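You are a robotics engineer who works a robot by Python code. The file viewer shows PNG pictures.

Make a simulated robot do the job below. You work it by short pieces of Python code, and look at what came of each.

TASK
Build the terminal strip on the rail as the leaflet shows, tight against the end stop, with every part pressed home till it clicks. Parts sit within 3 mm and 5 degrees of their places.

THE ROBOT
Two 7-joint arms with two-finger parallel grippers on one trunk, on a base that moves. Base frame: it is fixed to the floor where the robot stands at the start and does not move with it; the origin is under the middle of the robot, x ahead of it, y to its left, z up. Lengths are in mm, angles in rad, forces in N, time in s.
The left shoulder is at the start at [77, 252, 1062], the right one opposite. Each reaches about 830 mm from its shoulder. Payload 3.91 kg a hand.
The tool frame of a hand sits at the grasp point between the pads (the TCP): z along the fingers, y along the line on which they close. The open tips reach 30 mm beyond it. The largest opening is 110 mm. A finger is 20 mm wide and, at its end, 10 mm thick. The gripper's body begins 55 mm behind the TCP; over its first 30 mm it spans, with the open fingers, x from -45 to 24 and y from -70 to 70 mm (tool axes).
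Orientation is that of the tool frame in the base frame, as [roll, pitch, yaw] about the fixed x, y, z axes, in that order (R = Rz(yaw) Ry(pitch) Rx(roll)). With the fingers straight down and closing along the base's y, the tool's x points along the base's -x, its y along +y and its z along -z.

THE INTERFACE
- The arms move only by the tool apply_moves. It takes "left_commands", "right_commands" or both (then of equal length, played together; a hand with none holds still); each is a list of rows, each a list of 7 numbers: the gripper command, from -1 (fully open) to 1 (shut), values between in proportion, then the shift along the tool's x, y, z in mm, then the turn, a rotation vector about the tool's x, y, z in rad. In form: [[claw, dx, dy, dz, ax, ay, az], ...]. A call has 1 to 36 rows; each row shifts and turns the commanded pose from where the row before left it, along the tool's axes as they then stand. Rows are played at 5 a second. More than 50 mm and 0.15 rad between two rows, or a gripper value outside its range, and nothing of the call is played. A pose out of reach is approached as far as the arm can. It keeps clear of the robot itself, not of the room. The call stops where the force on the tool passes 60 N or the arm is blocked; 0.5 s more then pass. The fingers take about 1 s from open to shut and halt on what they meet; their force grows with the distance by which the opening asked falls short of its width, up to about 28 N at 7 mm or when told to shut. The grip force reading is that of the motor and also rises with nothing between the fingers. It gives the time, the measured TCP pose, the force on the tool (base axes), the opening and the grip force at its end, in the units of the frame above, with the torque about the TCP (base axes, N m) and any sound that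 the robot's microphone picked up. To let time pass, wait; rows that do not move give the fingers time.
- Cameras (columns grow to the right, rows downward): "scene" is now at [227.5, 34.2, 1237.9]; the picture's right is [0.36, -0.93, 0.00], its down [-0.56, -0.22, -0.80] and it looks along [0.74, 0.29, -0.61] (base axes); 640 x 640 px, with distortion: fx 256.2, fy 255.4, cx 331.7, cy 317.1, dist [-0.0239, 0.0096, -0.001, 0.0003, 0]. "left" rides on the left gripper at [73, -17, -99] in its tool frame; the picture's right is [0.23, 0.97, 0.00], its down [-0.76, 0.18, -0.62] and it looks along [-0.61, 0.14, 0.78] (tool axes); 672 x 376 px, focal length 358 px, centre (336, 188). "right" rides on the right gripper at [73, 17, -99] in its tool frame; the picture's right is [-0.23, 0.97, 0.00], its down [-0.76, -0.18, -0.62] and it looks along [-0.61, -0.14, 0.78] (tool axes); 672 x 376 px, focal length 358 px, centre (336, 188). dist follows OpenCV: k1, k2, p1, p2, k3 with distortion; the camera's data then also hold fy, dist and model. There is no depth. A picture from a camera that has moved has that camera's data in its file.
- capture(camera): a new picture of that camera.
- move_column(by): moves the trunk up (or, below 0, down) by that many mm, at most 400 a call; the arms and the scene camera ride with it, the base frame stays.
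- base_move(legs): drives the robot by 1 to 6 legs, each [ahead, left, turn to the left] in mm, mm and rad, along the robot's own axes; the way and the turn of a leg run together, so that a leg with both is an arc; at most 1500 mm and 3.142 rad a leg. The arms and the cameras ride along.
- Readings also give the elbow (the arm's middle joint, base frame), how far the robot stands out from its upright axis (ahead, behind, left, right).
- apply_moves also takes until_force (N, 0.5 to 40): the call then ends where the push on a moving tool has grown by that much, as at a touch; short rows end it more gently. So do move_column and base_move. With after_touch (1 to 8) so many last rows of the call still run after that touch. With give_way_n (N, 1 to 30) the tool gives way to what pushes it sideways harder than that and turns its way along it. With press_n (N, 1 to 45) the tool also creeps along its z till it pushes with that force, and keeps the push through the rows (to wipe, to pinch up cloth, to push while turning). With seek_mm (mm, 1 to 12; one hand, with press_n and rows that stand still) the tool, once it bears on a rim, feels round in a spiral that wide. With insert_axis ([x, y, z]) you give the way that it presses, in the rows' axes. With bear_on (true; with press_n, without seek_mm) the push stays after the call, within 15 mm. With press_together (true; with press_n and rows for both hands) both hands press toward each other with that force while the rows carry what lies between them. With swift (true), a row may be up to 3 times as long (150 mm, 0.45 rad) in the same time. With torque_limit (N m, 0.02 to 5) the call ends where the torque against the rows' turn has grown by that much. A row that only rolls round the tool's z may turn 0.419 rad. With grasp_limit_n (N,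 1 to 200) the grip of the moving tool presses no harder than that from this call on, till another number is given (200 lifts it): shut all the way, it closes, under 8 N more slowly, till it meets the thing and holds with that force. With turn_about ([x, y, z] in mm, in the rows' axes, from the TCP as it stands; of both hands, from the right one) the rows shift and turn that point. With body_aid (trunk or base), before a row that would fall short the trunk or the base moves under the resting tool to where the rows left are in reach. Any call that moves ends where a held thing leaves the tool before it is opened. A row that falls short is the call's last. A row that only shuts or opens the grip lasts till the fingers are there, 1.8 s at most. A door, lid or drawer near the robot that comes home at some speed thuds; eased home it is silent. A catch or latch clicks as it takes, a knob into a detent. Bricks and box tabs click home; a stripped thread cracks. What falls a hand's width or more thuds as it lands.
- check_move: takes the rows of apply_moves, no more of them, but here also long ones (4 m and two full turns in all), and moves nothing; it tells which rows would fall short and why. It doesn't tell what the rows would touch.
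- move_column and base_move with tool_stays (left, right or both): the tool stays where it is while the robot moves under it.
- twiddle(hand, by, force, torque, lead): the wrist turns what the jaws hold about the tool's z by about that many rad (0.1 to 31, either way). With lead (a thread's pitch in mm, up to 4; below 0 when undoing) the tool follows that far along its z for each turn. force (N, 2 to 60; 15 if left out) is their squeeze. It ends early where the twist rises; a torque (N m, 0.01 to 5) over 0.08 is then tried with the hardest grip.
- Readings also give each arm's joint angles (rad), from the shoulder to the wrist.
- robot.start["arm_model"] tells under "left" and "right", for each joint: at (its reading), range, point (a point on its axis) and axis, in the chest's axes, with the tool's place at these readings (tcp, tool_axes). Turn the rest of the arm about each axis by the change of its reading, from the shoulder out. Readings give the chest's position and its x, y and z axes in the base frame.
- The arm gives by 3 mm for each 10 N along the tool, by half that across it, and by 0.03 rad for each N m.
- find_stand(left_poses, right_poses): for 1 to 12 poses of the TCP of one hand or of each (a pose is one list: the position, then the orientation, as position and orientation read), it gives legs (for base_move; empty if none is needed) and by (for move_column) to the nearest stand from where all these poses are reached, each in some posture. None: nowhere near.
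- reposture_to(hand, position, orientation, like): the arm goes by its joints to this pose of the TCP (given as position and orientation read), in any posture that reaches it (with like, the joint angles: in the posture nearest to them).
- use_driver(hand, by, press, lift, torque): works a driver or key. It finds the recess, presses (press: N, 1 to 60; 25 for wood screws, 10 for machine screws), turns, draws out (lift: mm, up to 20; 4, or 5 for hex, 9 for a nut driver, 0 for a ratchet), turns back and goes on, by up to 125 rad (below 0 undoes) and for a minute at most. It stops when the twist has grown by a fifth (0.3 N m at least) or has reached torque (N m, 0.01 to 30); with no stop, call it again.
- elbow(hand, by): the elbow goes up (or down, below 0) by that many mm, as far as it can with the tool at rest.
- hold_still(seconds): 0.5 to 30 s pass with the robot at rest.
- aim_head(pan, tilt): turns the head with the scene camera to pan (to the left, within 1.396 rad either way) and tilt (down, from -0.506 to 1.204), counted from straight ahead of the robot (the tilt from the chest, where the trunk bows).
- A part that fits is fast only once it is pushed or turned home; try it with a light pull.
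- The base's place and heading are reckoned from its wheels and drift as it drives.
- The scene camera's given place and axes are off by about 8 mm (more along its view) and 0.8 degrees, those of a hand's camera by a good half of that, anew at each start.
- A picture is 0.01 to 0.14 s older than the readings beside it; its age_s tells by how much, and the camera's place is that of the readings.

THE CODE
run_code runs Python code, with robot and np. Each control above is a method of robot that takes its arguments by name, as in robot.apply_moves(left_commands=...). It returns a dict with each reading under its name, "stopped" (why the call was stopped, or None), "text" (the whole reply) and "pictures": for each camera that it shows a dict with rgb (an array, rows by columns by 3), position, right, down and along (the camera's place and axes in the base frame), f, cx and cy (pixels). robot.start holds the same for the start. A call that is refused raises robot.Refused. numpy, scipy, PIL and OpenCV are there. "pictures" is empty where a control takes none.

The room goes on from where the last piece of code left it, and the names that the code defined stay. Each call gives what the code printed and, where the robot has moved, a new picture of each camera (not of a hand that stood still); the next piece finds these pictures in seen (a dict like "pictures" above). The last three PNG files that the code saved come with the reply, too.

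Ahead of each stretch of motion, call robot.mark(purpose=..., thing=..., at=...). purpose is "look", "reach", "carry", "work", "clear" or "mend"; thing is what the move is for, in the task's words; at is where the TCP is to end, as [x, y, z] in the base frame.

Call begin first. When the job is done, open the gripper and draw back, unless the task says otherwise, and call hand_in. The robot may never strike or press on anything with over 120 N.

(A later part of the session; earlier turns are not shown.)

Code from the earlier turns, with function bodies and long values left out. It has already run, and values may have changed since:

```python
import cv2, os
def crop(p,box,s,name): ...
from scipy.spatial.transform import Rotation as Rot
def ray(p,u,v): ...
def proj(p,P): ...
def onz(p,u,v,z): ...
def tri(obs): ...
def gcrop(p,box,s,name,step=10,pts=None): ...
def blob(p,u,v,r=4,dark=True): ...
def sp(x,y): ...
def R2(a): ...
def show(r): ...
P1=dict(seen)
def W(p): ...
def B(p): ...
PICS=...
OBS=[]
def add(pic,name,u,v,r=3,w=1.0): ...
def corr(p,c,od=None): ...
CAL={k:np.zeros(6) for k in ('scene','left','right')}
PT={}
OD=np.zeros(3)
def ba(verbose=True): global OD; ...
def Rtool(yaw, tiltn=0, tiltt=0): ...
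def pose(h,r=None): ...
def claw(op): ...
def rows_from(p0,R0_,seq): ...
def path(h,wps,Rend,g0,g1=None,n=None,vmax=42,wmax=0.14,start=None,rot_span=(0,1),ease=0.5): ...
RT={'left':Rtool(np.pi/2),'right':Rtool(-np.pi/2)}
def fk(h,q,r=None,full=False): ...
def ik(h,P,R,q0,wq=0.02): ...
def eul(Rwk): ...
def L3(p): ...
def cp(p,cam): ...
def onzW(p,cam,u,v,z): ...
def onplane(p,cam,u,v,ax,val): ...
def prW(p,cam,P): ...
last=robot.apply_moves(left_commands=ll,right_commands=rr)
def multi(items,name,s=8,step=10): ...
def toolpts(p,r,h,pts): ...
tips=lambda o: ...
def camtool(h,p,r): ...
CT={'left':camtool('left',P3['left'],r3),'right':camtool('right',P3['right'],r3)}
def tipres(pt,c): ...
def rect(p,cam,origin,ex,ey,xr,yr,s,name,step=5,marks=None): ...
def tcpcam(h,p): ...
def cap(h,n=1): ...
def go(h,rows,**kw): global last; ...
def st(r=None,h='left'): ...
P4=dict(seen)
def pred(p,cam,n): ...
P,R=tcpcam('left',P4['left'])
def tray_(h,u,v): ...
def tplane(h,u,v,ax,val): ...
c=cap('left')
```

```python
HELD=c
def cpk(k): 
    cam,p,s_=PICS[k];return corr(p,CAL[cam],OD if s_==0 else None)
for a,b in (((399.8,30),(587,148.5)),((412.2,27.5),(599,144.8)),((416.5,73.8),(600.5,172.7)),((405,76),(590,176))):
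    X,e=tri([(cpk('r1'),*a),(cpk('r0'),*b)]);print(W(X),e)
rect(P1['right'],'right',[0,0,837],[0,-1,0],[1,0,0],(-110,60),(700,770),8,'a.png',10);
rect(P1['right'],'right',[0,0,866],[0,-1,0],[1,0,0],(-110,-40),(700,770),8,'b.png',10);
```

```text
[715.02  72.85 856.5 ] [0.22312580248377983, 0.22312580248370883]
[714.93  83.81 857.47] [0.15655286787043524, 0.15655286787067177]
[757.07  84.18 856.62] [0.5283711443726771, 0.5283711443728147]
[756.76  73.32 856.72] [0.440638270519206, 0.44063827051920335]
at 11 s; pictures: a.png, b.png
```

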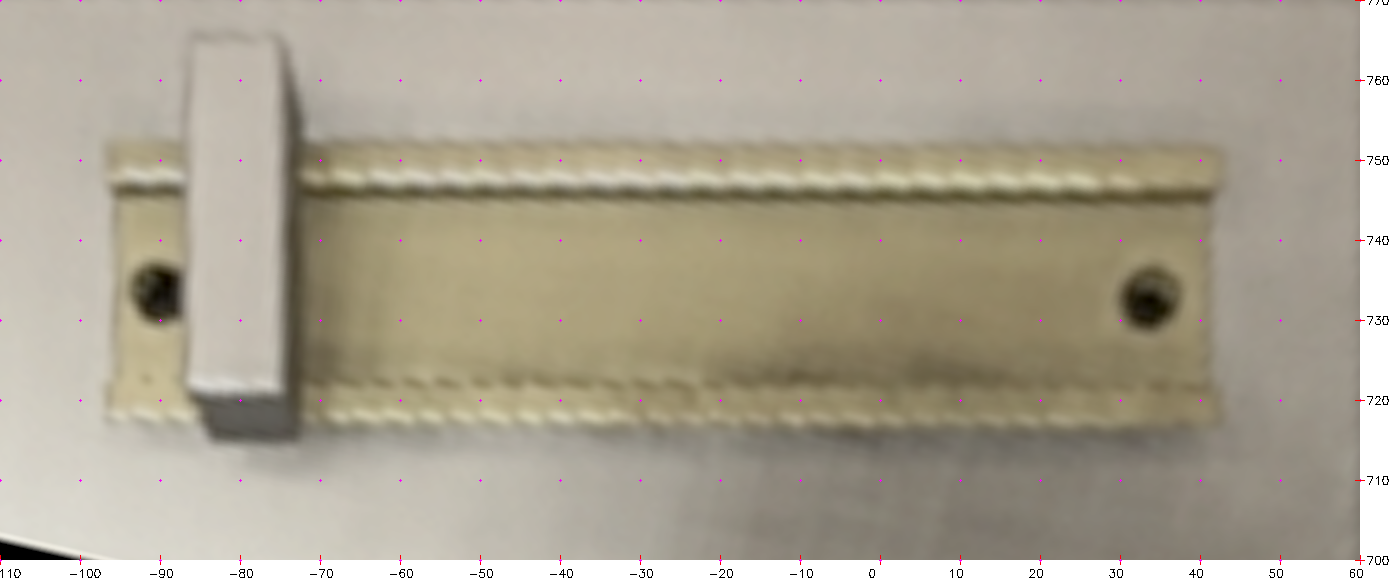

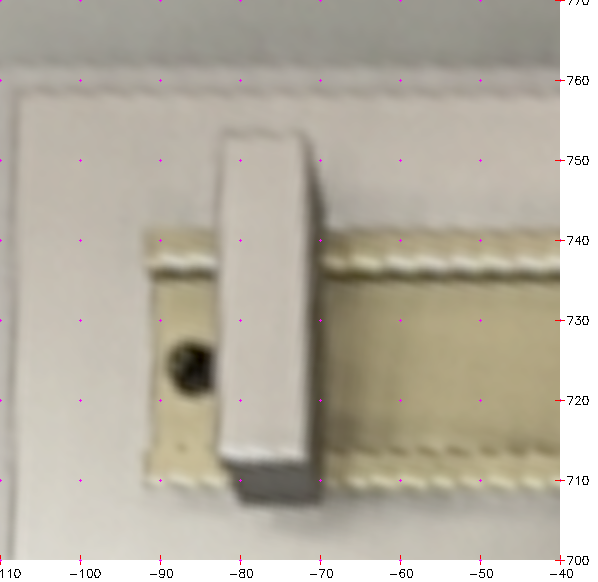

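```python
def est(h,p=None,r=None):
    r=r or last
    p=p or robot.capture(camera=h)['pictures'][h]
    a,Ra=tcpcam(h,p);b,Rb=pose(h,r);c_,Rc=fk(h,r[h+'_joint angles'],r)
    return a,b,c_,Rb
def here(h):
    a,b,c_,R=est(h);return (a+b+c_)/3,R
RRAIL=Rot.from_euler('z',-0.004).as_matrix()@RT['left']
cur=here('left');print(cur[0])
rows=path('left',[[cur[0][0],cur[0][1],880],[727,262,925],[732,150,935],[734.5,66,926],[734.5,55,905]],RRAIL,1,start=cur,vmax=40,ease=.8)
print(len(rows),robot.check_move(left_commands=rows)['text'])
robot.mark(purpose="carry",thing="grey terminal block",at=L3(B([734.5,61,878])))
go('left',rows);print(est('left')[:3],last['left_joint angles'])
```

```text
[724.77 280.21 854.64]
12 every row is in reach
left t=14.1 p [736.7   55.09 906.4 ] rot [ 0.    0.03 -0.01] F [-0.36 -0.22 -0.9 ] M [-0.04  0.01 -0.03] open 40.4 grip 28.1 stopped None
(array([736.46,  53.75, 906.48]), array([736.7 ,  55.09, 906.4 ]), array([737.14,  55.81, 906.04])) [2.197, 0.276, -1.571, 1.497, 1.634, -1.593, 2.793]
at 14 s; pictures: scene, left
```

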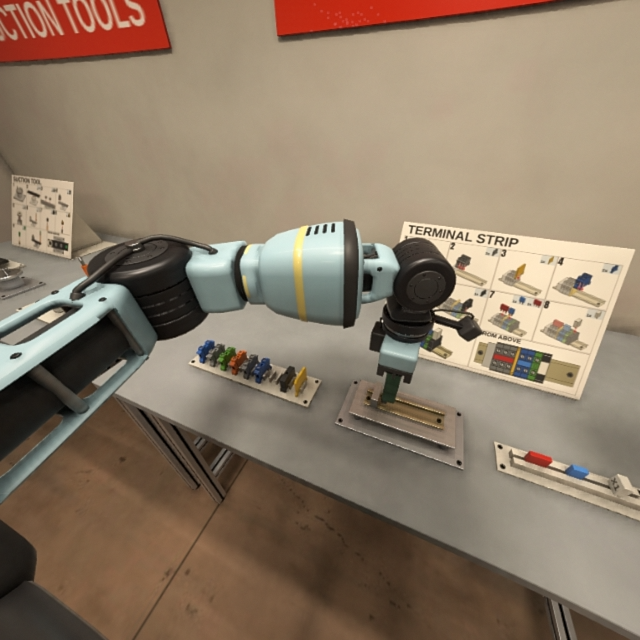

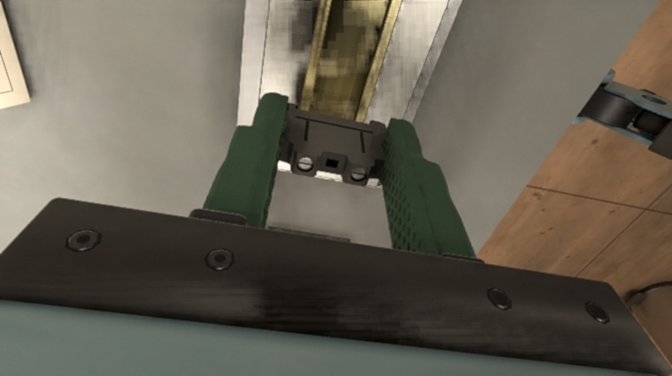

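```python
c=cap('left',3);P5={'left':c}
print(blob(c,331,163,8),blob(c,304,162,9,False),blob(c,357,172,9,False))
print(np.degrees(Rot.from_matrix(tcpcam('left',c)[1]@RT['left'].T).as_rotvec()),np.degrees(Rot.from_matrix(fk('left',last['left_joint angles'])[1]@RT['left'].T).as_rotvec()),last['left_orientation'])
gcrop(c,(230,0,470,200),6,'a.png',10)
# tool frame: rail top plane z=69.5 ; plot y horizontally, x vertically
rect(c,'leftT',[0,0,69.5],[0,1,0],[1,0,0],(-60,60),(-30,45),12,'b.png');
rect(c,'leftT',[-1.8,0,0],[0,1,0],[0,0,-1],(-35,35),(-55,0),14,'c.png');
```

```text
(np.float64(331.47212145396503), np.float64(162.8796706087209)) (np.float64(304.8778453333333), np.float64(162.222336)) (np.float64(354.5093805201925), np.float64(178.35821100079187))
[-0.16 -0.05 -0.03] [-0.03  0.02  0.15] [3.141, 0.0, -1.339]
at 14 s; pictures: a.png, b.png, c.png
```

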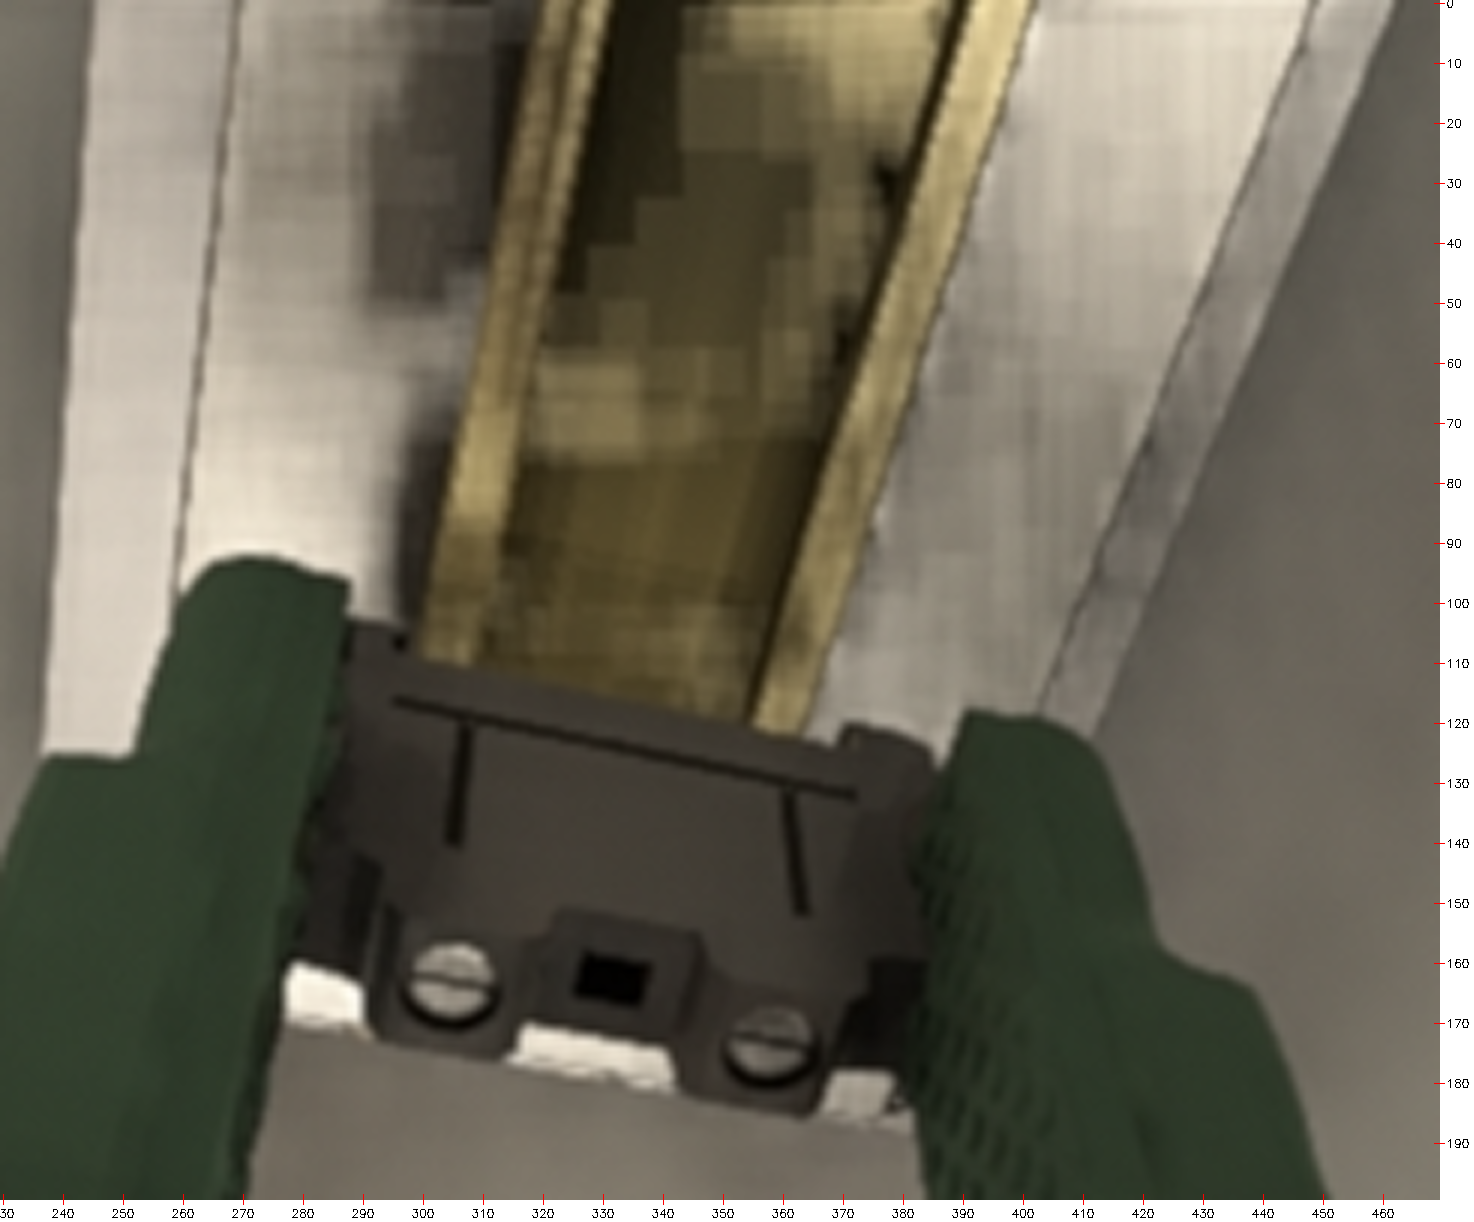

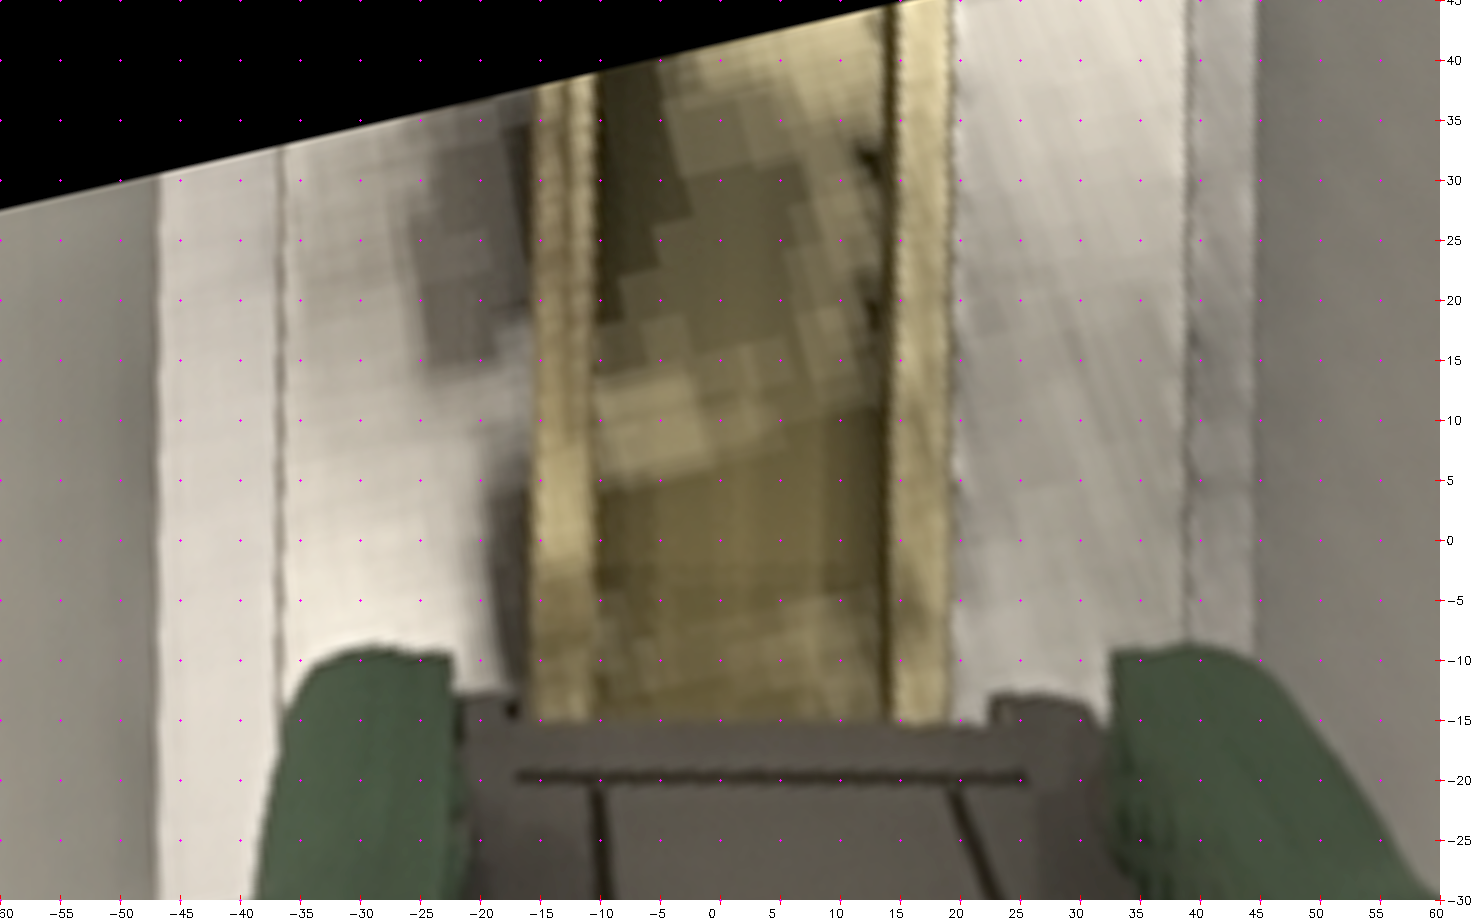

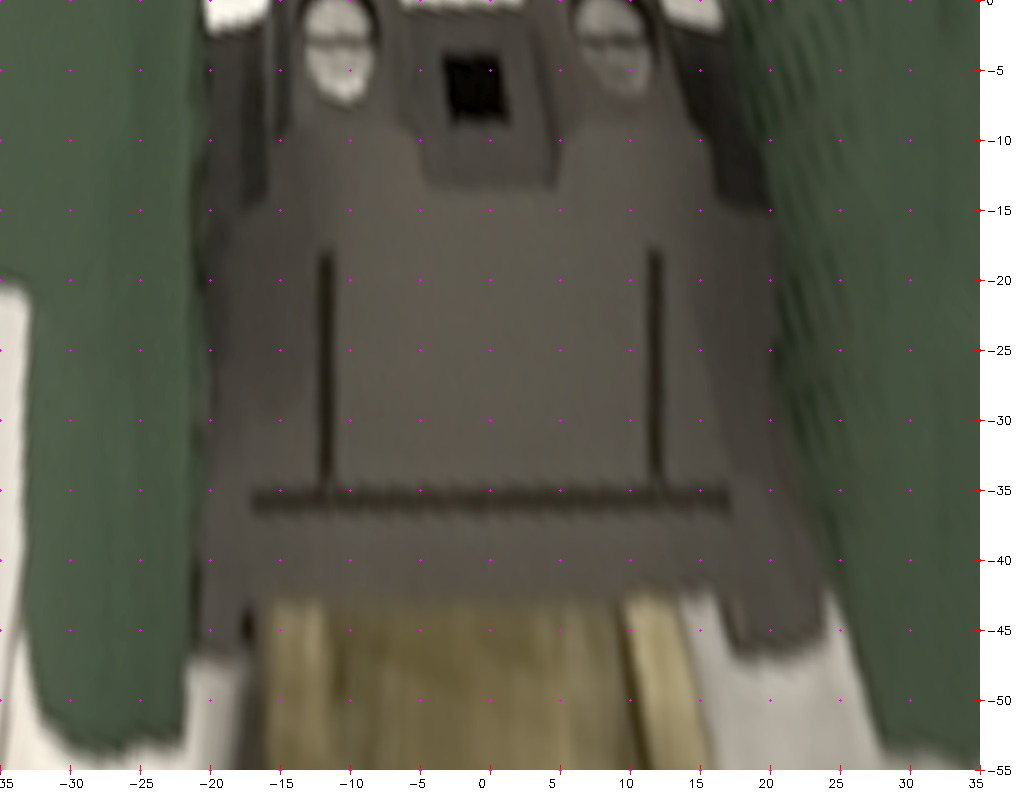

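```python
go('left',[[1,-.7,.8,6,0,0,0],[1,-1.5,.75,8,0,0,0],[1,-1.3,0,5,0,0,0]]);
go('left',[[1,-.5,0,0,0,0,0]]*13,until_force=2.0);
c=cap('left',2);print(blob(c,331,163,8),est('left')[:3])
rect(c,'leftT',[0,0,50.5],[0,1,0],[1,0,0],(-40,40),(-30,40),12,'b.png');
```

```text
left t=14.9 p [733.87  60.07 887.2 ] rot [ 0.    0.03 -0.01] F [0.07 0.29 0.  ] M [ 0.01 -0.02 -0.01] open 40.4 grip 27.6 stopped None
left t=16.6 p [734.54  60.74 887.1 ] rot [ 0.    0.03 -0.01] F [-0.42  0.82  0.7 ] M [ 0.01 -0.04  0.01] open 40.4 grip 27.3 stopped stopped in row 6 (left hand): the force on the tool changed by as much as was asked; the commanded pose now lies on the row's line, as far along as the tool got
    ["stopped in row 6 (left hand): the force on the tool changed by as much as was asked; the commanded pose now lies on the row's line, as far along as the tool got"]
(np.float64(331.56765224202076), np.float64(162.9130045595681)) (array([734.  ,  60.39, 886.33]), array([734.54,  60.74, 887.1 ]), array([734.1 ,  61.34, 887.28]))
at 17 s; pictures: scene, left, b.png
```

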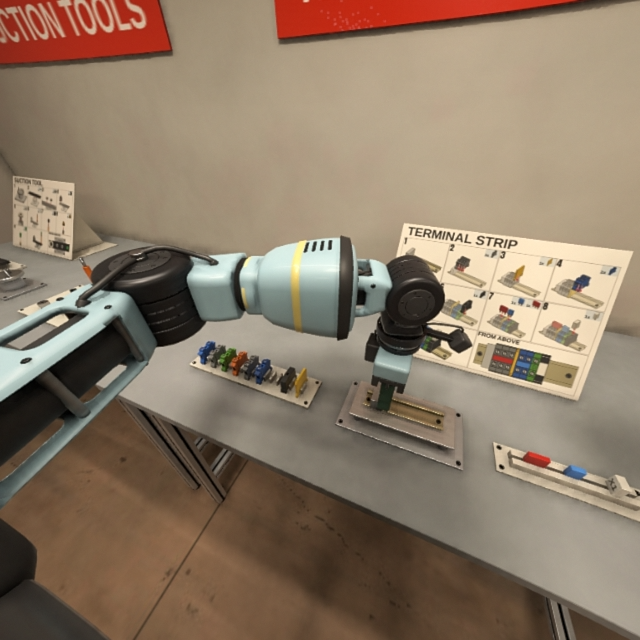

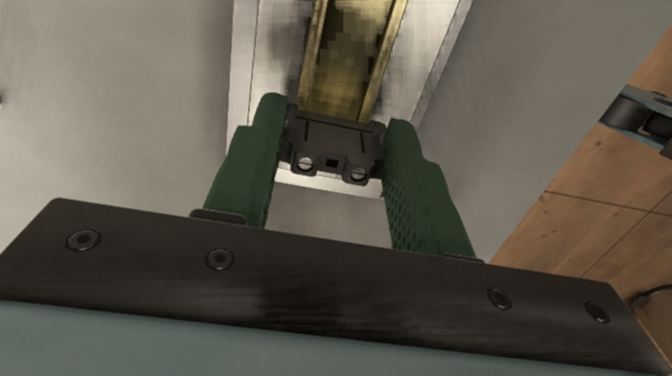

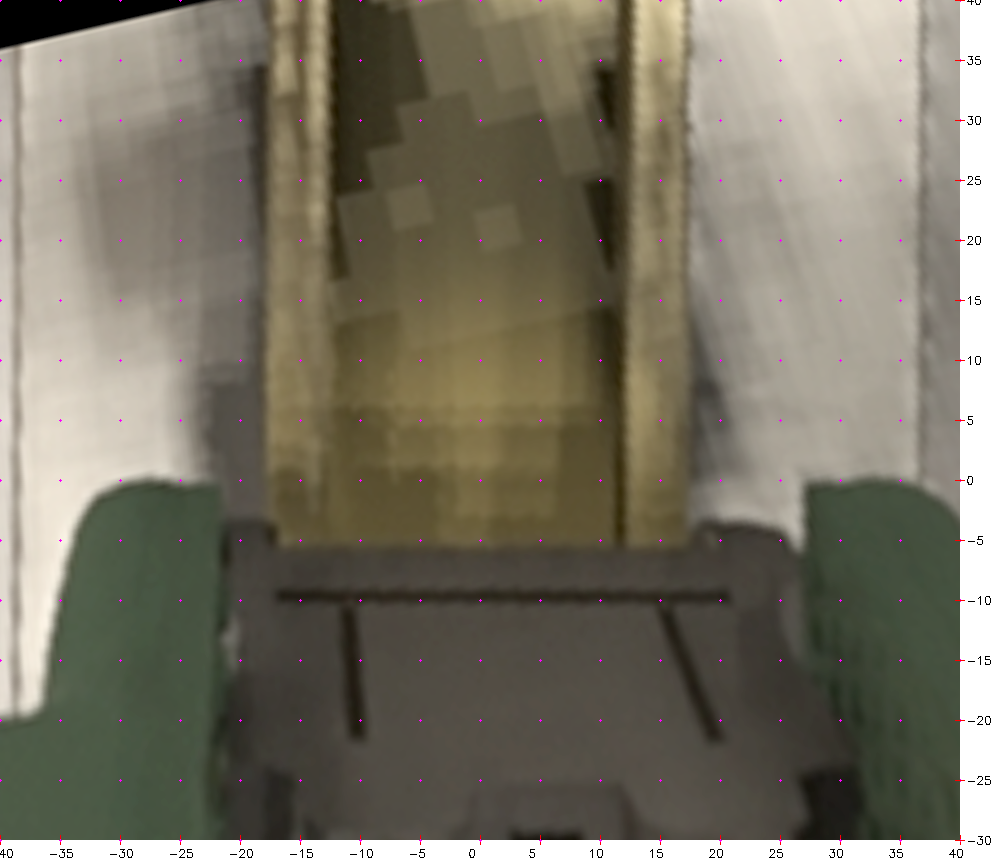

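```python
robot.mark(purpose="work",thing="grey terminal block",at=L3(B([734.3,60.8,879])))
go('left',[[1,0,-.2,2,0,0,0]]+[[1,0,0,1.2,0,0,0]]*13,until_force=22.0);
c=cap('left',2);print(blob(c,331,163,8),est('left')[:3])
gcrop(c,(230,60,450,220),6,'a.png',10)
```

```text
left t=19.6 p [734.11  60.22 880.9 ] rot [-0.   -0.09 -0.01] F [ 0.96 -0.74 20.3 ] M [ 0.14  0.14 -0.02] open 40.4 grip 27.9 stopped None
    ['heard: snap']
(np.float64(330.8918973624389), np.float64(163.08150904618068)) (array([734.38,  59.24, 879.06]), array([734.11,  60.22, 880.9 ]), array([733.04,  60.03, 880.02]))
at 20 s; pictures: scene, left, a.png
```

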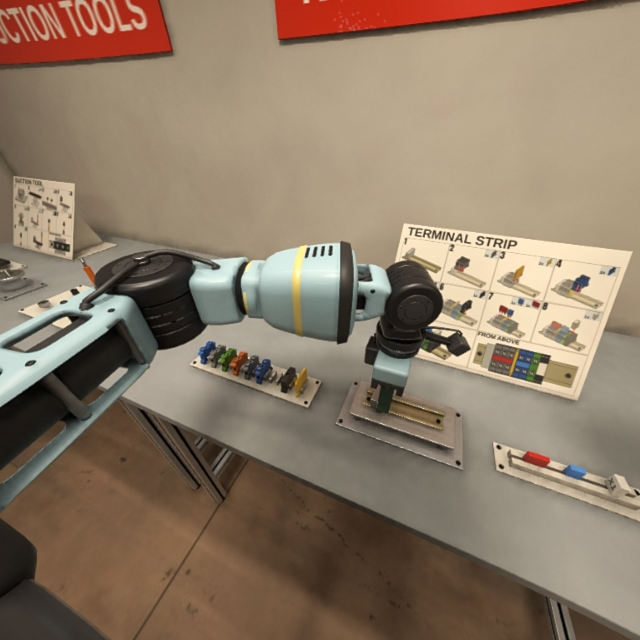

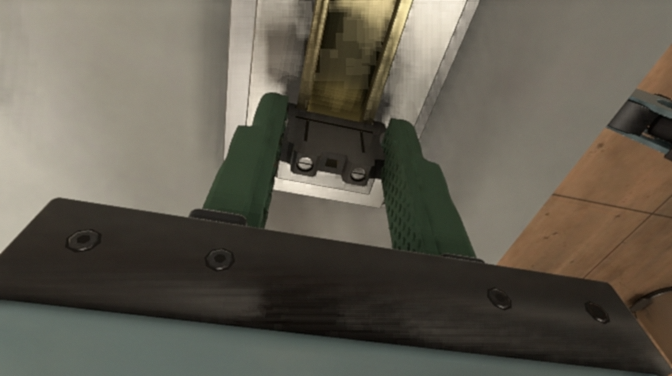

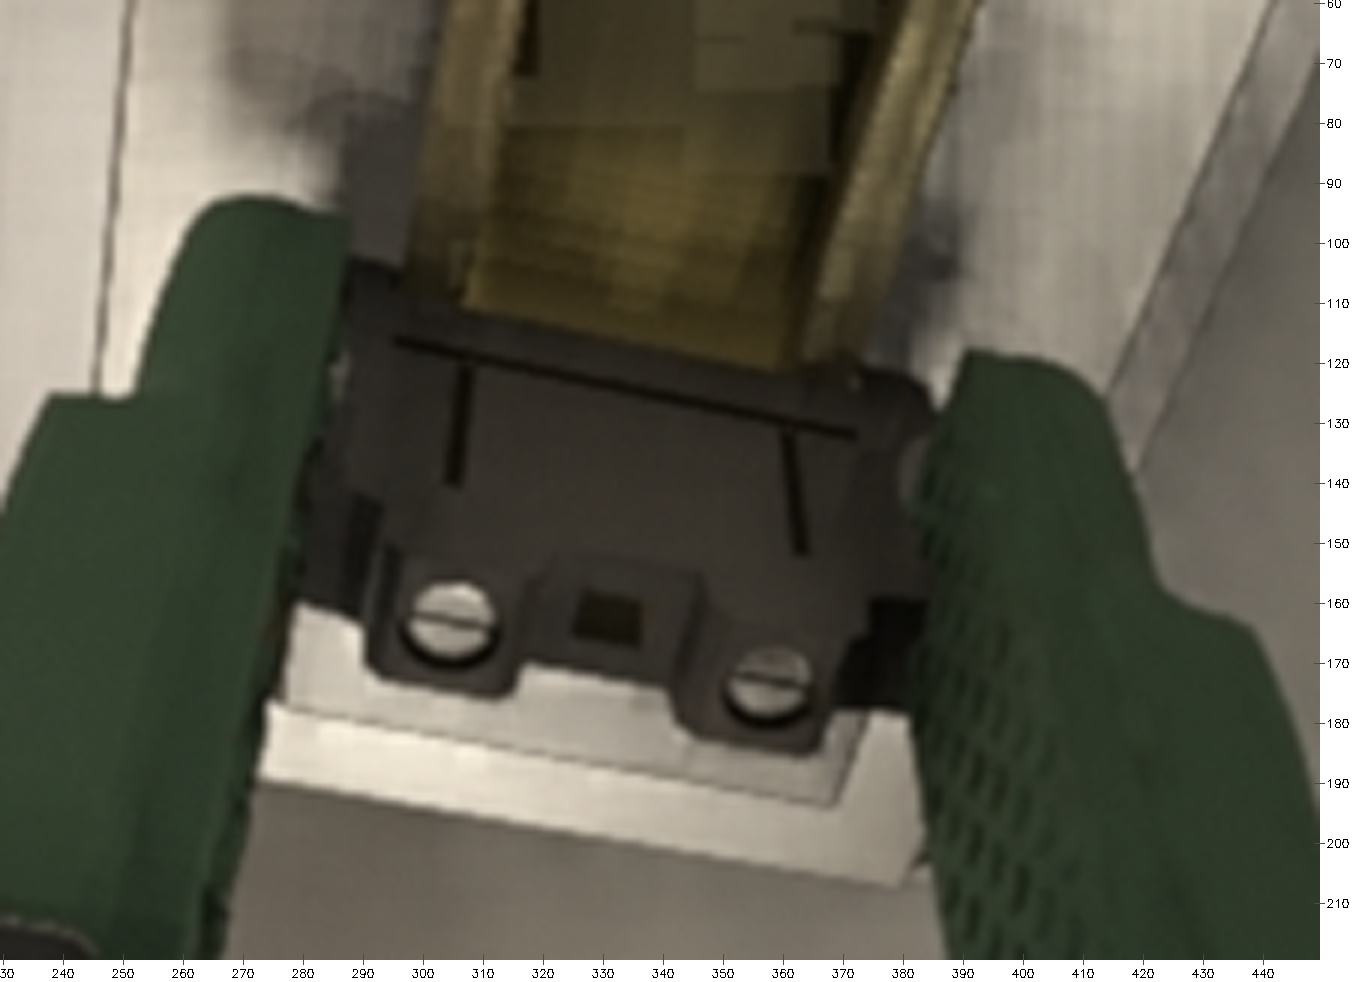

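```python
cA=c
go('left',[[1,-.5,0,-6,0,0,0],[1,-.7,0,-4.5,0,0,0],[1,-.3,0,-2,0,0,0],[1,0,0,0,0,0,0],[1,0,0,0,0,0,0]]);
c=cap('left',2);print(blob(c,331,163,8),est('left')[:3])
gcrop(c,(230,60,450,220),6,'a.png',10)
```

```text
left t=20.7 p [734.14  60.32 881.  ] rot [-0.11  0.03 -0.01] F [ 0.47 -6.28 -5.2 ] M [-0.09 -0.09  0.01] open 40.4 grip 28.2 stopped None
(np.float64(330.84569956650125), np.float64(163.10680404598855)) (array([734.45,  59.28, 879.07]), array([734.14,  60.32, 881.  ]), array([734.82,  60.36, 880.17]))
at 21 s; pictures: scene, a.png
```

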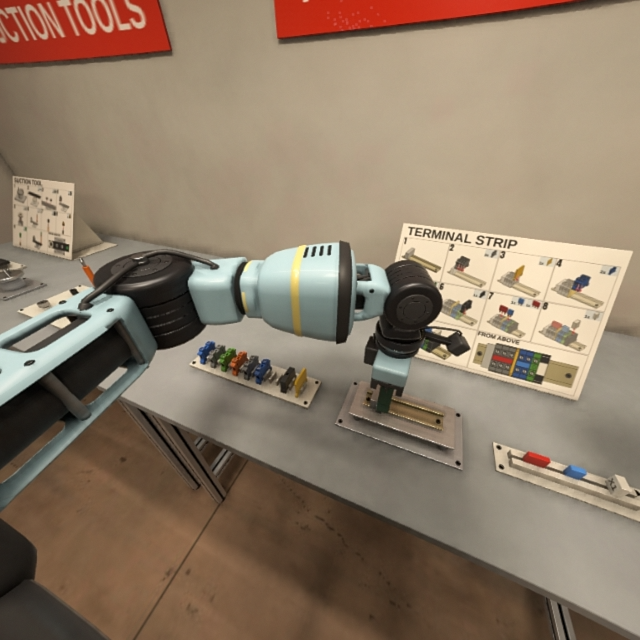

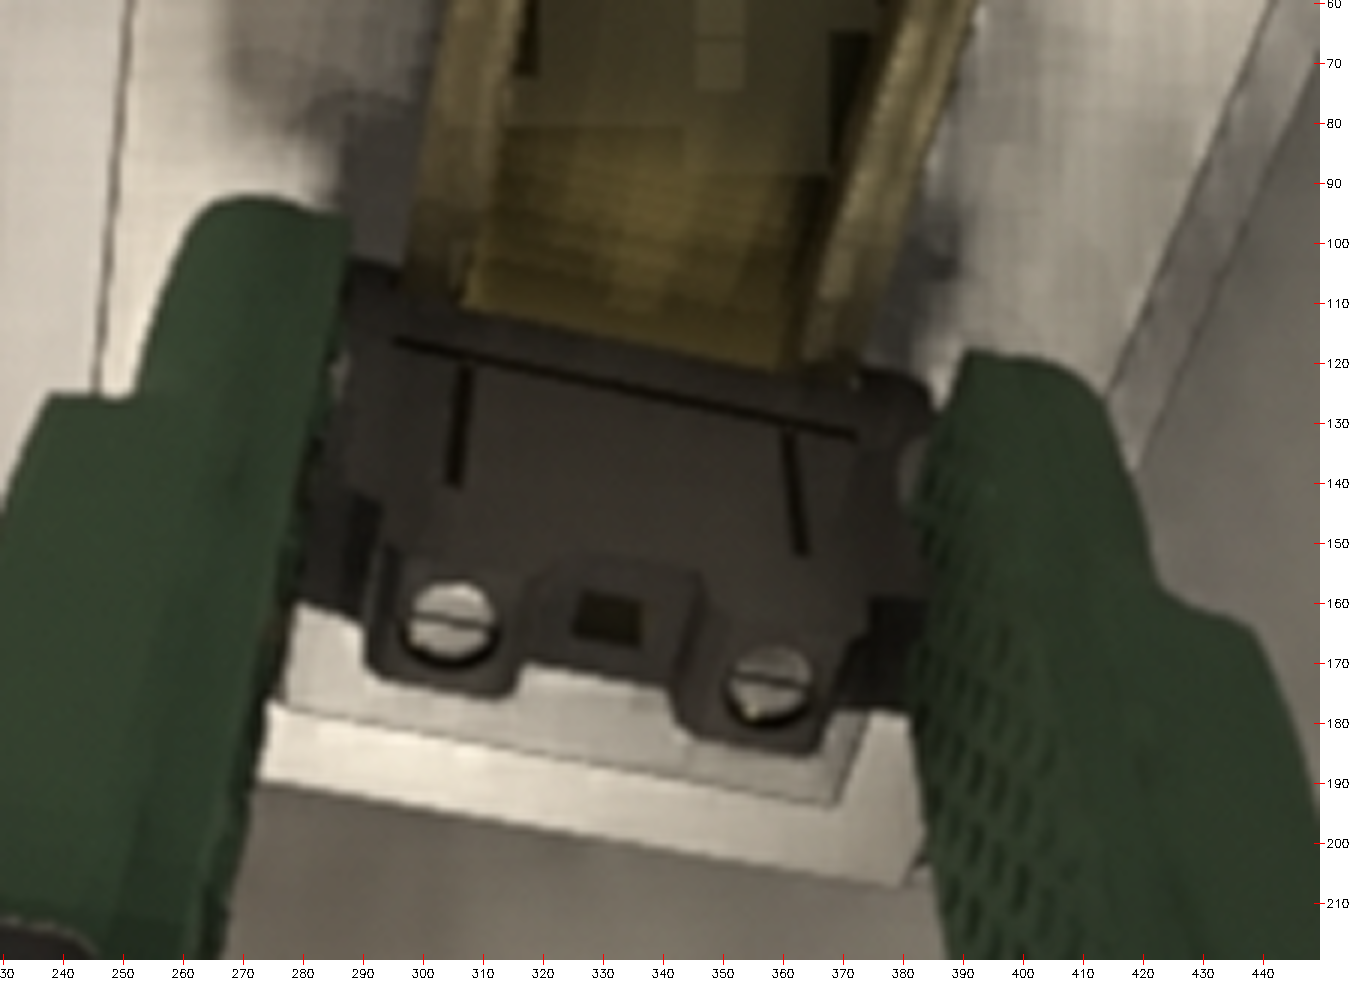

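```python
robot.mark(purpose="clear",thing="grey terminal block",at=L3(B([734.3,62,918])))
g=claw(60)
go('left',[[g,0,0,0,0,0,0],[g,0,0,-14,0,0,0],[g,0,0,-22,0,0,0]]);
c=cap('left',2);PICS['l6']=('left',c,1);print(est('left')[:3])
gcrop(c,(250,40,430,200),6,'a.png',10)
```

```text
left t=22.8 p [734.05  61.26 918.  ] rot [-0.11 -0.09 -0.01] F [-1.36 -0.09  0.  ] M [-0.02  0.   -0.03] open 60.4 grip 0.1 stopped None
(array([733.74,  61.93, 917.12]), array([734.05,  61.26, 918.  ]), array([733.69,  61.93, 917.39]))
at 23 s; pictures: scene, left, a.png
```

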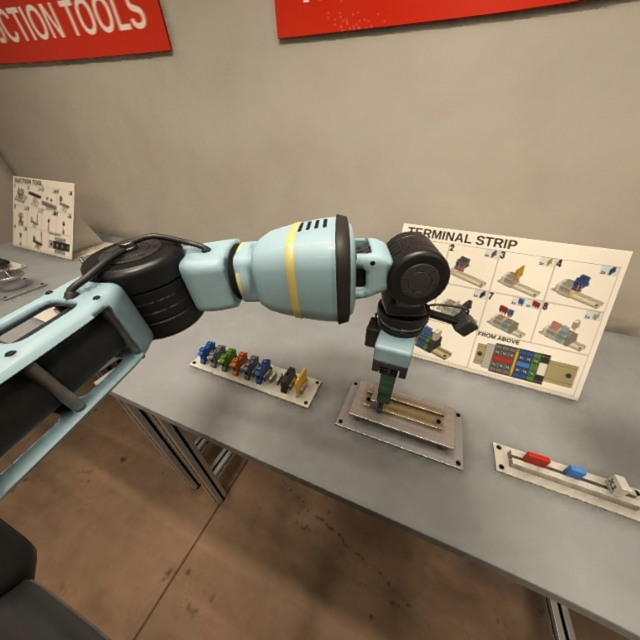

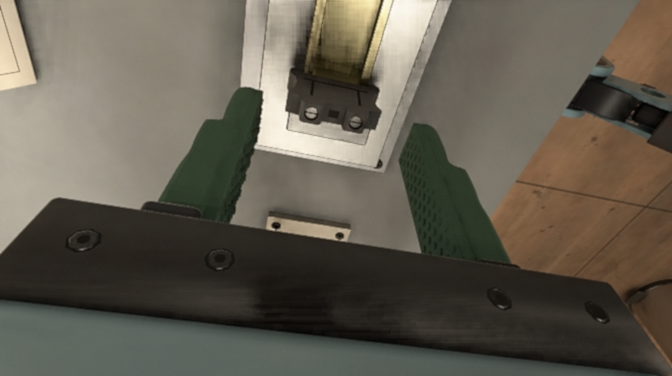

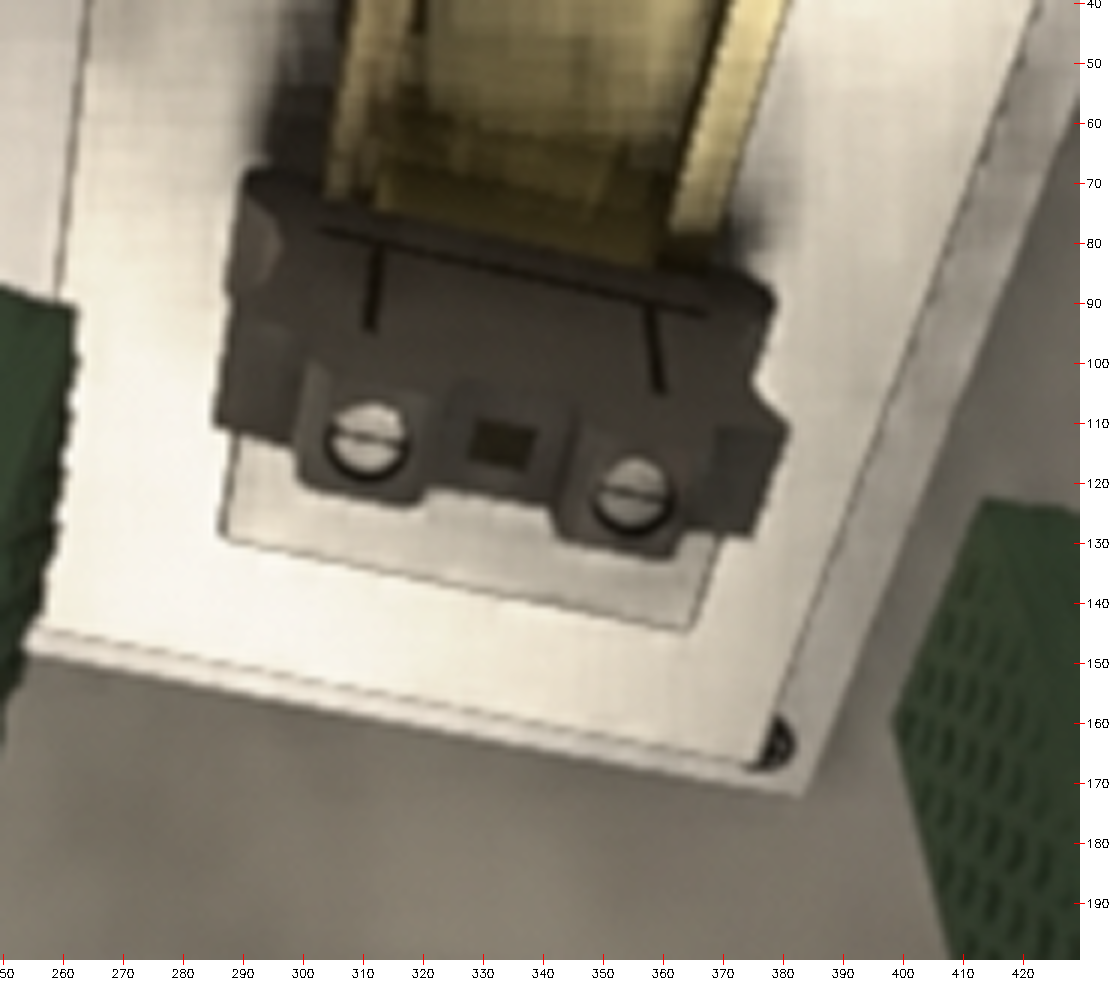

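```python
add('l6','g1',333,113.6,0);PT['g1']=np.array([734,67,866.]);PICS['l5']=('left',cA,1);add('l5','g1',330.9,163.1,0)
add('l6','TFR',277,226,4);add('l6','TNR',340,235,4)
print(onzW(c,'left',333,113.6,866.4),[onzW(c,'left',u,v,858) for u,v in((286.5,129),(364.5,144.7))],[onzW(cA,'left',u,v,858) for u,v in((277,177.5),(368.3,193.5))])
print([W(x) for x in (tri([(cp(c,'left'),286.5,129),(cp(cA,'left'),277,177.5)])[0],tri([(cp(c,'left'),364.5,144.7),(cp(cA,'left'),368.3,193.5)])[0])])
cur=here('left');print(cur[0])
tg=np.array([PT['h3'][0],PT['h3'][1]-6.6,854.])
robot.mark(purpose="reach",thing="grey terminal block",at=L3(B(tg)))
# commanded frame seems to be turned a little against the reading
rows=path('left',[[733,100,925],[727,270,915],[tg[0],tg[1],888]],cur[1],g,start=cur,vmax=45,ease=.8)
print(len(rows))
go('left',rows);print(est('left')[:3],last['left_joint angles'])
```

```text
[733.78  66.2  866.4 ] [array([754.06,  84.01, 858.  ]), array([712.75,  84.2 , 858.  ])] [array([754.54,  83.73, 858.  ]), array([713.7 ,  83.55, 858.  ])]
[array([754.33,  84.79, 856.64]), array([712.02,  86.89, 853.55])]
[733.83  61.71 917.5 ]
9
left t=25.0 p [726.1  342.94 889.  ] rot [-0.17 -0.02 -0.07] F [ 0.1  -0.02  1.  ] M [0.02 0.01 0.04] open 60.4 grip 0.0 stopped None
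(array([724.78, 341.49, 888.22]), array([726.1 , 342.94, 889.  ]), array([726.09, 342.92, 888.77])) [2.164, 0.991, -1.55, 1.754, 1.595, -1.609, 2.33]
at 25 s; pictures: scene, left
```

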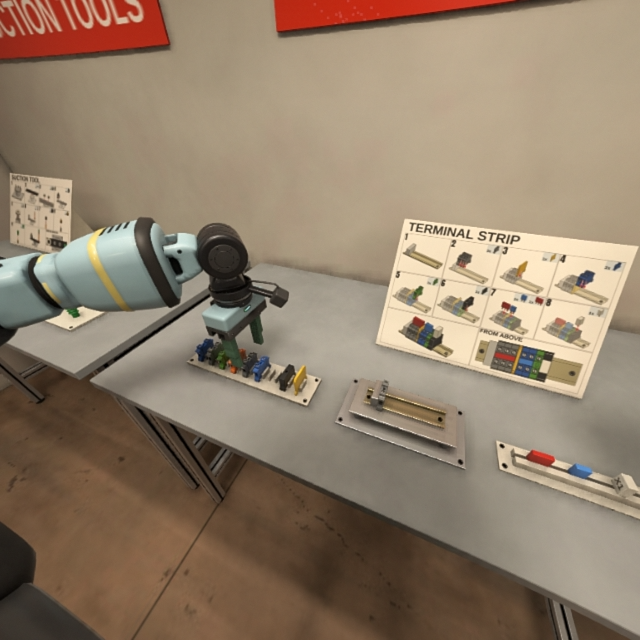

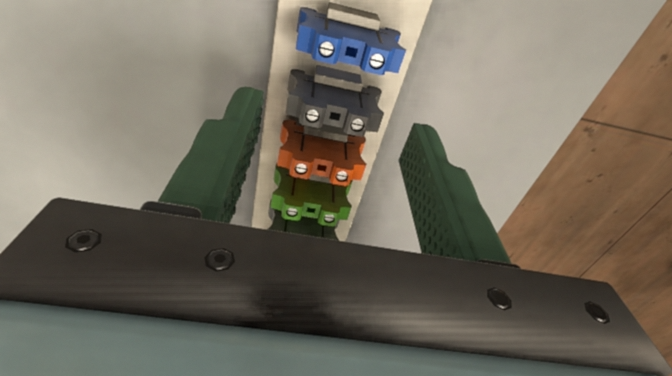

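```python
def tproj(h,P): return proj(corr(CT[h],CAL[h]),P)
def findhole(c,h,zt,guess=(-6.6,0),r=7):
    u,v=tproj(h,[guess[0],guess[1],zt])[0];u,v=blob(c,u,v,r+2);u,v=blob(c,u,v,r)
    return (u,v),tplane(h,u,v,2,zt)
c=cap('left',2);cur=here('left');zt=cur[0][2]-840.3
uv,X=findhole(c,'left',zt,(-4.5,0.3));print(uv,X,zt)
for gx in (25,-35,-65): print(findhole(c,'left',zt,(gx,0.3),6))
PICS['l7']=('left',c,1)
add('l7','h3',*uv,0);add('l7','h2',*findhole(c,'left',zt,(25,.3),8)[0],0);add('l7','h4',*findhole(c,'left',zt,(-35,.3),6)[0],0);add('l7','h5',*findhole(c,'left',zt,(-65,.3),5)[0],0)
rect(c,'leftT',[0,0,zt],[0,1,0],[1,0,0],(-35,35),(-45,35),10,'b.png');
```

```text
(np.float64(334.4560356628874), np.float64(115.74200568640528)) [-4.12  0.67 48.36] 48.36333196206135
((np.float64(350.7966907962771), np.float64(51.43055842812823)), array([25.93,  0.68, 48.36]))
((np.float64(321.3199456228384), np.float64(167.4058895263989)), array([-34.24,   0.66,  48.36]))
((np.float64(310.89611419508327), np.float64(219.5971451229183)), array([-71.88,   2.25,  48.36]))
at 25 s; pictures: b.png
```

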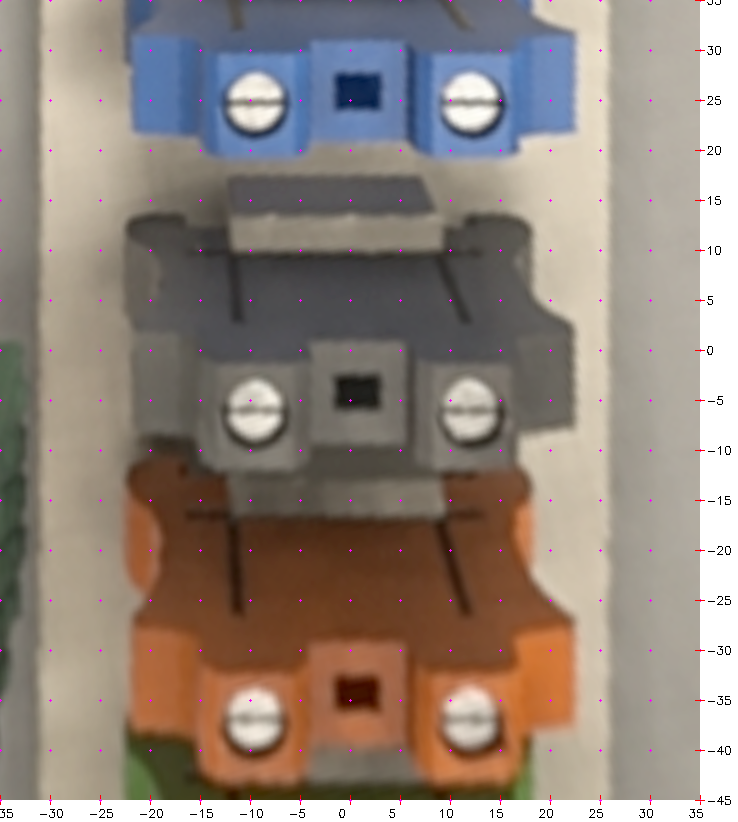

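```python
OBS[:]=[o for o in OBS if not(o[0]=='l7' and o[1]=='h5')]
def grasp(X,want=(-6.6,0,13.5),op=56,h='left'):
    d=np.array(X)-np.array(want);g=claw(op)
    rows=[[g,d[0]*.6,d[1]*.6,d[2]*.3,0,0,0],[g,d[0]*.4,d[1]*.4,d[2]*.45,0,0,0],[g,0,0,d[2]*.25,0,0,0],[g,0,0,0,0,0,0],[1,0,0,0,0,0,0]]
    go(h,[[float(x) for x in r] for r in rows])
grasp([-4.0,.67,48.1])
c=cap('left',2);print(findhole(c,'left',13.5),est('left')[:3])
rect(c,'leftT',[-1.6,0,0],[0,1,0],[0,0,-1],(-35,35),(-55,0),14,'c.png');
```

```text
left t=26.9 p [725.39 340.33 853.7 ] rot [-0.11 -0.02 -0.07] F [-0.37  0.6  -0.6 ] M [0.02 0.03 0.02] open 40.4 grip 28.0 stopped None
((np.float64(330.8974683544304), np.float64(165.6993841943209)), array([-8.08,  0.03, 13.5 ])) (array([724.66, 338.88, 853.31]), array([725.39, 340.33, 853.7 ]), array([724.66, 338.97, 854.64]))
at 27 s; pictures: scene, left, c.png
```

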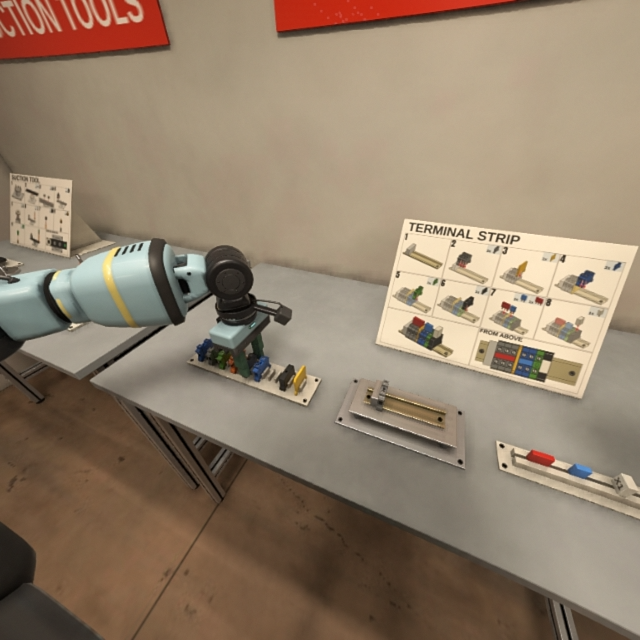

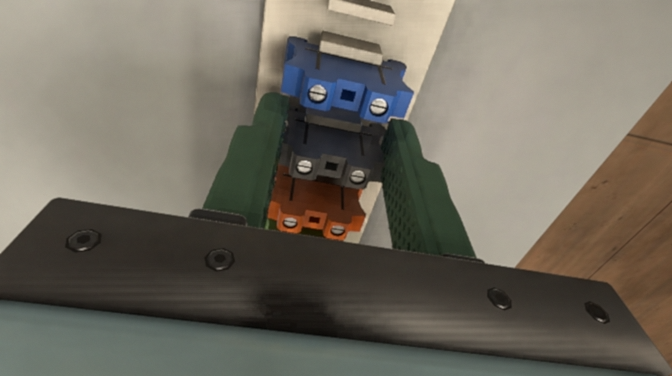

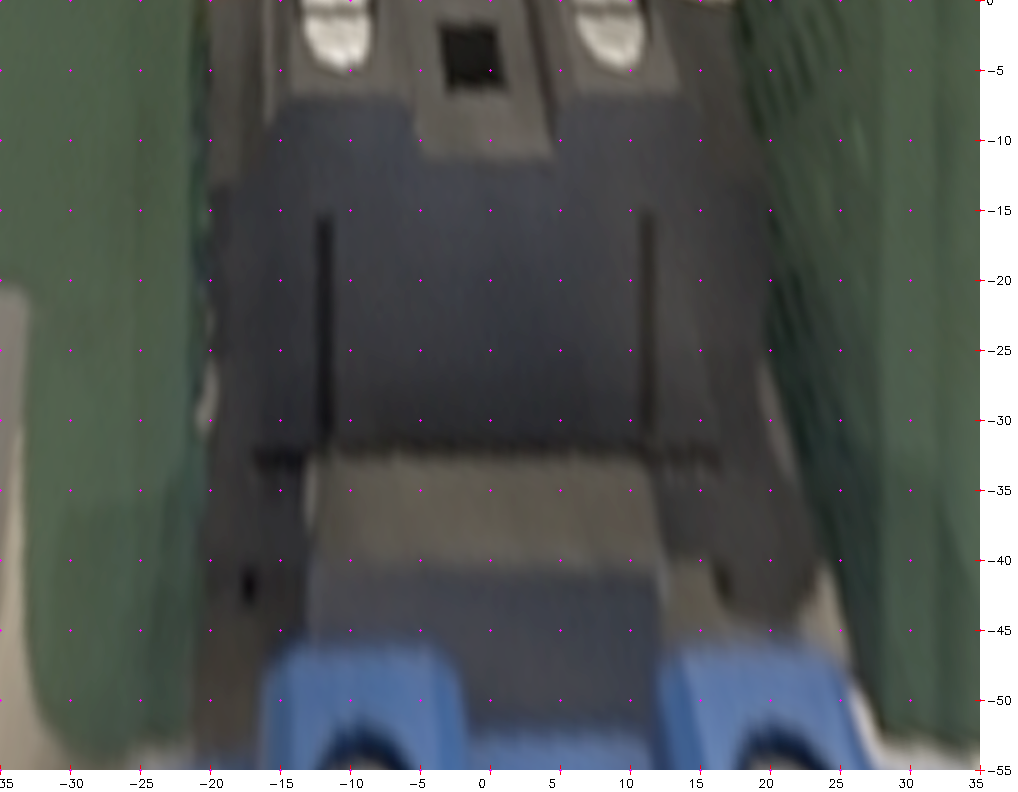

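```python
def carry(thing,tface,prot,gap=5.5,zh=896.,n=732.4):
    cur=here('left');p=cur[0];t=tface-10-prot-gap
    rows=path('left',[[p[0],p[1],882],[p[0]+1,p[1]-20,928],[729,150,938],[n,t+10,930],[n,t,912],[n,t,zh]],cur[1],1,start=cur,vmax=42,ease=.85)
    robot.mark(purpose="carry",thing=thing,at=L3(B([734,t+gap,880])))
    print(len(rows));go('left',rows);print(est('left')[:3],last['left_joint angles'])
def railfit(c,h='left',zt=60.,xr=(5,30),verbose=True):
    # yellow-ness edges of the rail in the tool frame; solve the depth from the 35 mm width
    im=cv2.GaussianBlur(c['rgb'].astype(np.float32),(0,0),.6)
    yl=(im[...,0]+im[...,1])/2-im[...,2];yl=yl/(im.sum(2)/3+20)
    for it in range(3):
        xs=np.arange(xr[0],xr[1],1.);ys=np.arange(-30,30,.1)
        X,Y=np.meshgrid(xs,ys,indexing='ij');uv=tproj(h,np.c_[X.ravel(),Y.ravel(),np.full(X.size,zt)]).astype(np.float32)
        A=cv2.remap(yl,uv[:,0].reshape(X.shape),uv[:,1].reshape(X.shape),cv2.INTER_LINEAR).mean(0)
        d=np.gradient(cv2.GaussianBlur(A[None],(0,0),3)[0])
        a=ys[np.argmax(d*(ys<-12))];b=ys[np.argmin(d*(ys>12))]
        o=corr(CT[h],CAL[h])['position'];k=35/(b-a)
        yc=o[1]+((a+b)/2-o[1])*k;zt=o[2]+(zt-o[2])*k
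    if verbose: print('rail yc %.2f z %.2f'%(yc,zt))
    return yc,zt
railfit(P5['left'],zt=69);railfit(cA,zt=43);railfit(PICS['l6'][1],zt=80,xr=(18,35))
carry("grey terminal block",61.4,3.0)
c=cap('left',2);yc,zt=railfit(c);print(findhole(c,'left',13.3,(-8,0)))
rect(c,'leftT',[0,0,here('left')[0][2]-836.8],[0,1,0],[1,0,0],(-40,40),(-50,35),10,'b.png');
```

```text
rail yc 1.50 z 68.03
rail yc -0.30 z 41.77
rail yc -0.10 z 108.18
15
left t=30.3 p [733.11  40.73 895.7 ] rot [-0.11 -0.02  0.05] F [0.24 0.56 0.9 ] M [0.02 0.01 0.  ] open 40.4 grip 27.6 stopped None
(array([732.45,  39.9 , 894.86]), array([733.11,  40.73, 895.7 ]), array([732.78,  41.41, 895.82])) [2.169, 0.243, -1.55, 1.489, 1.602, -1.6, 2.815]
rail yc -2.40 z 55.49
((np.float64(330.7793048614266), np.float64(165.80173784643344)), array([-8.  , -0.04, 13.3 ]))
at 30 s; pictures: scene, left, b.png
```

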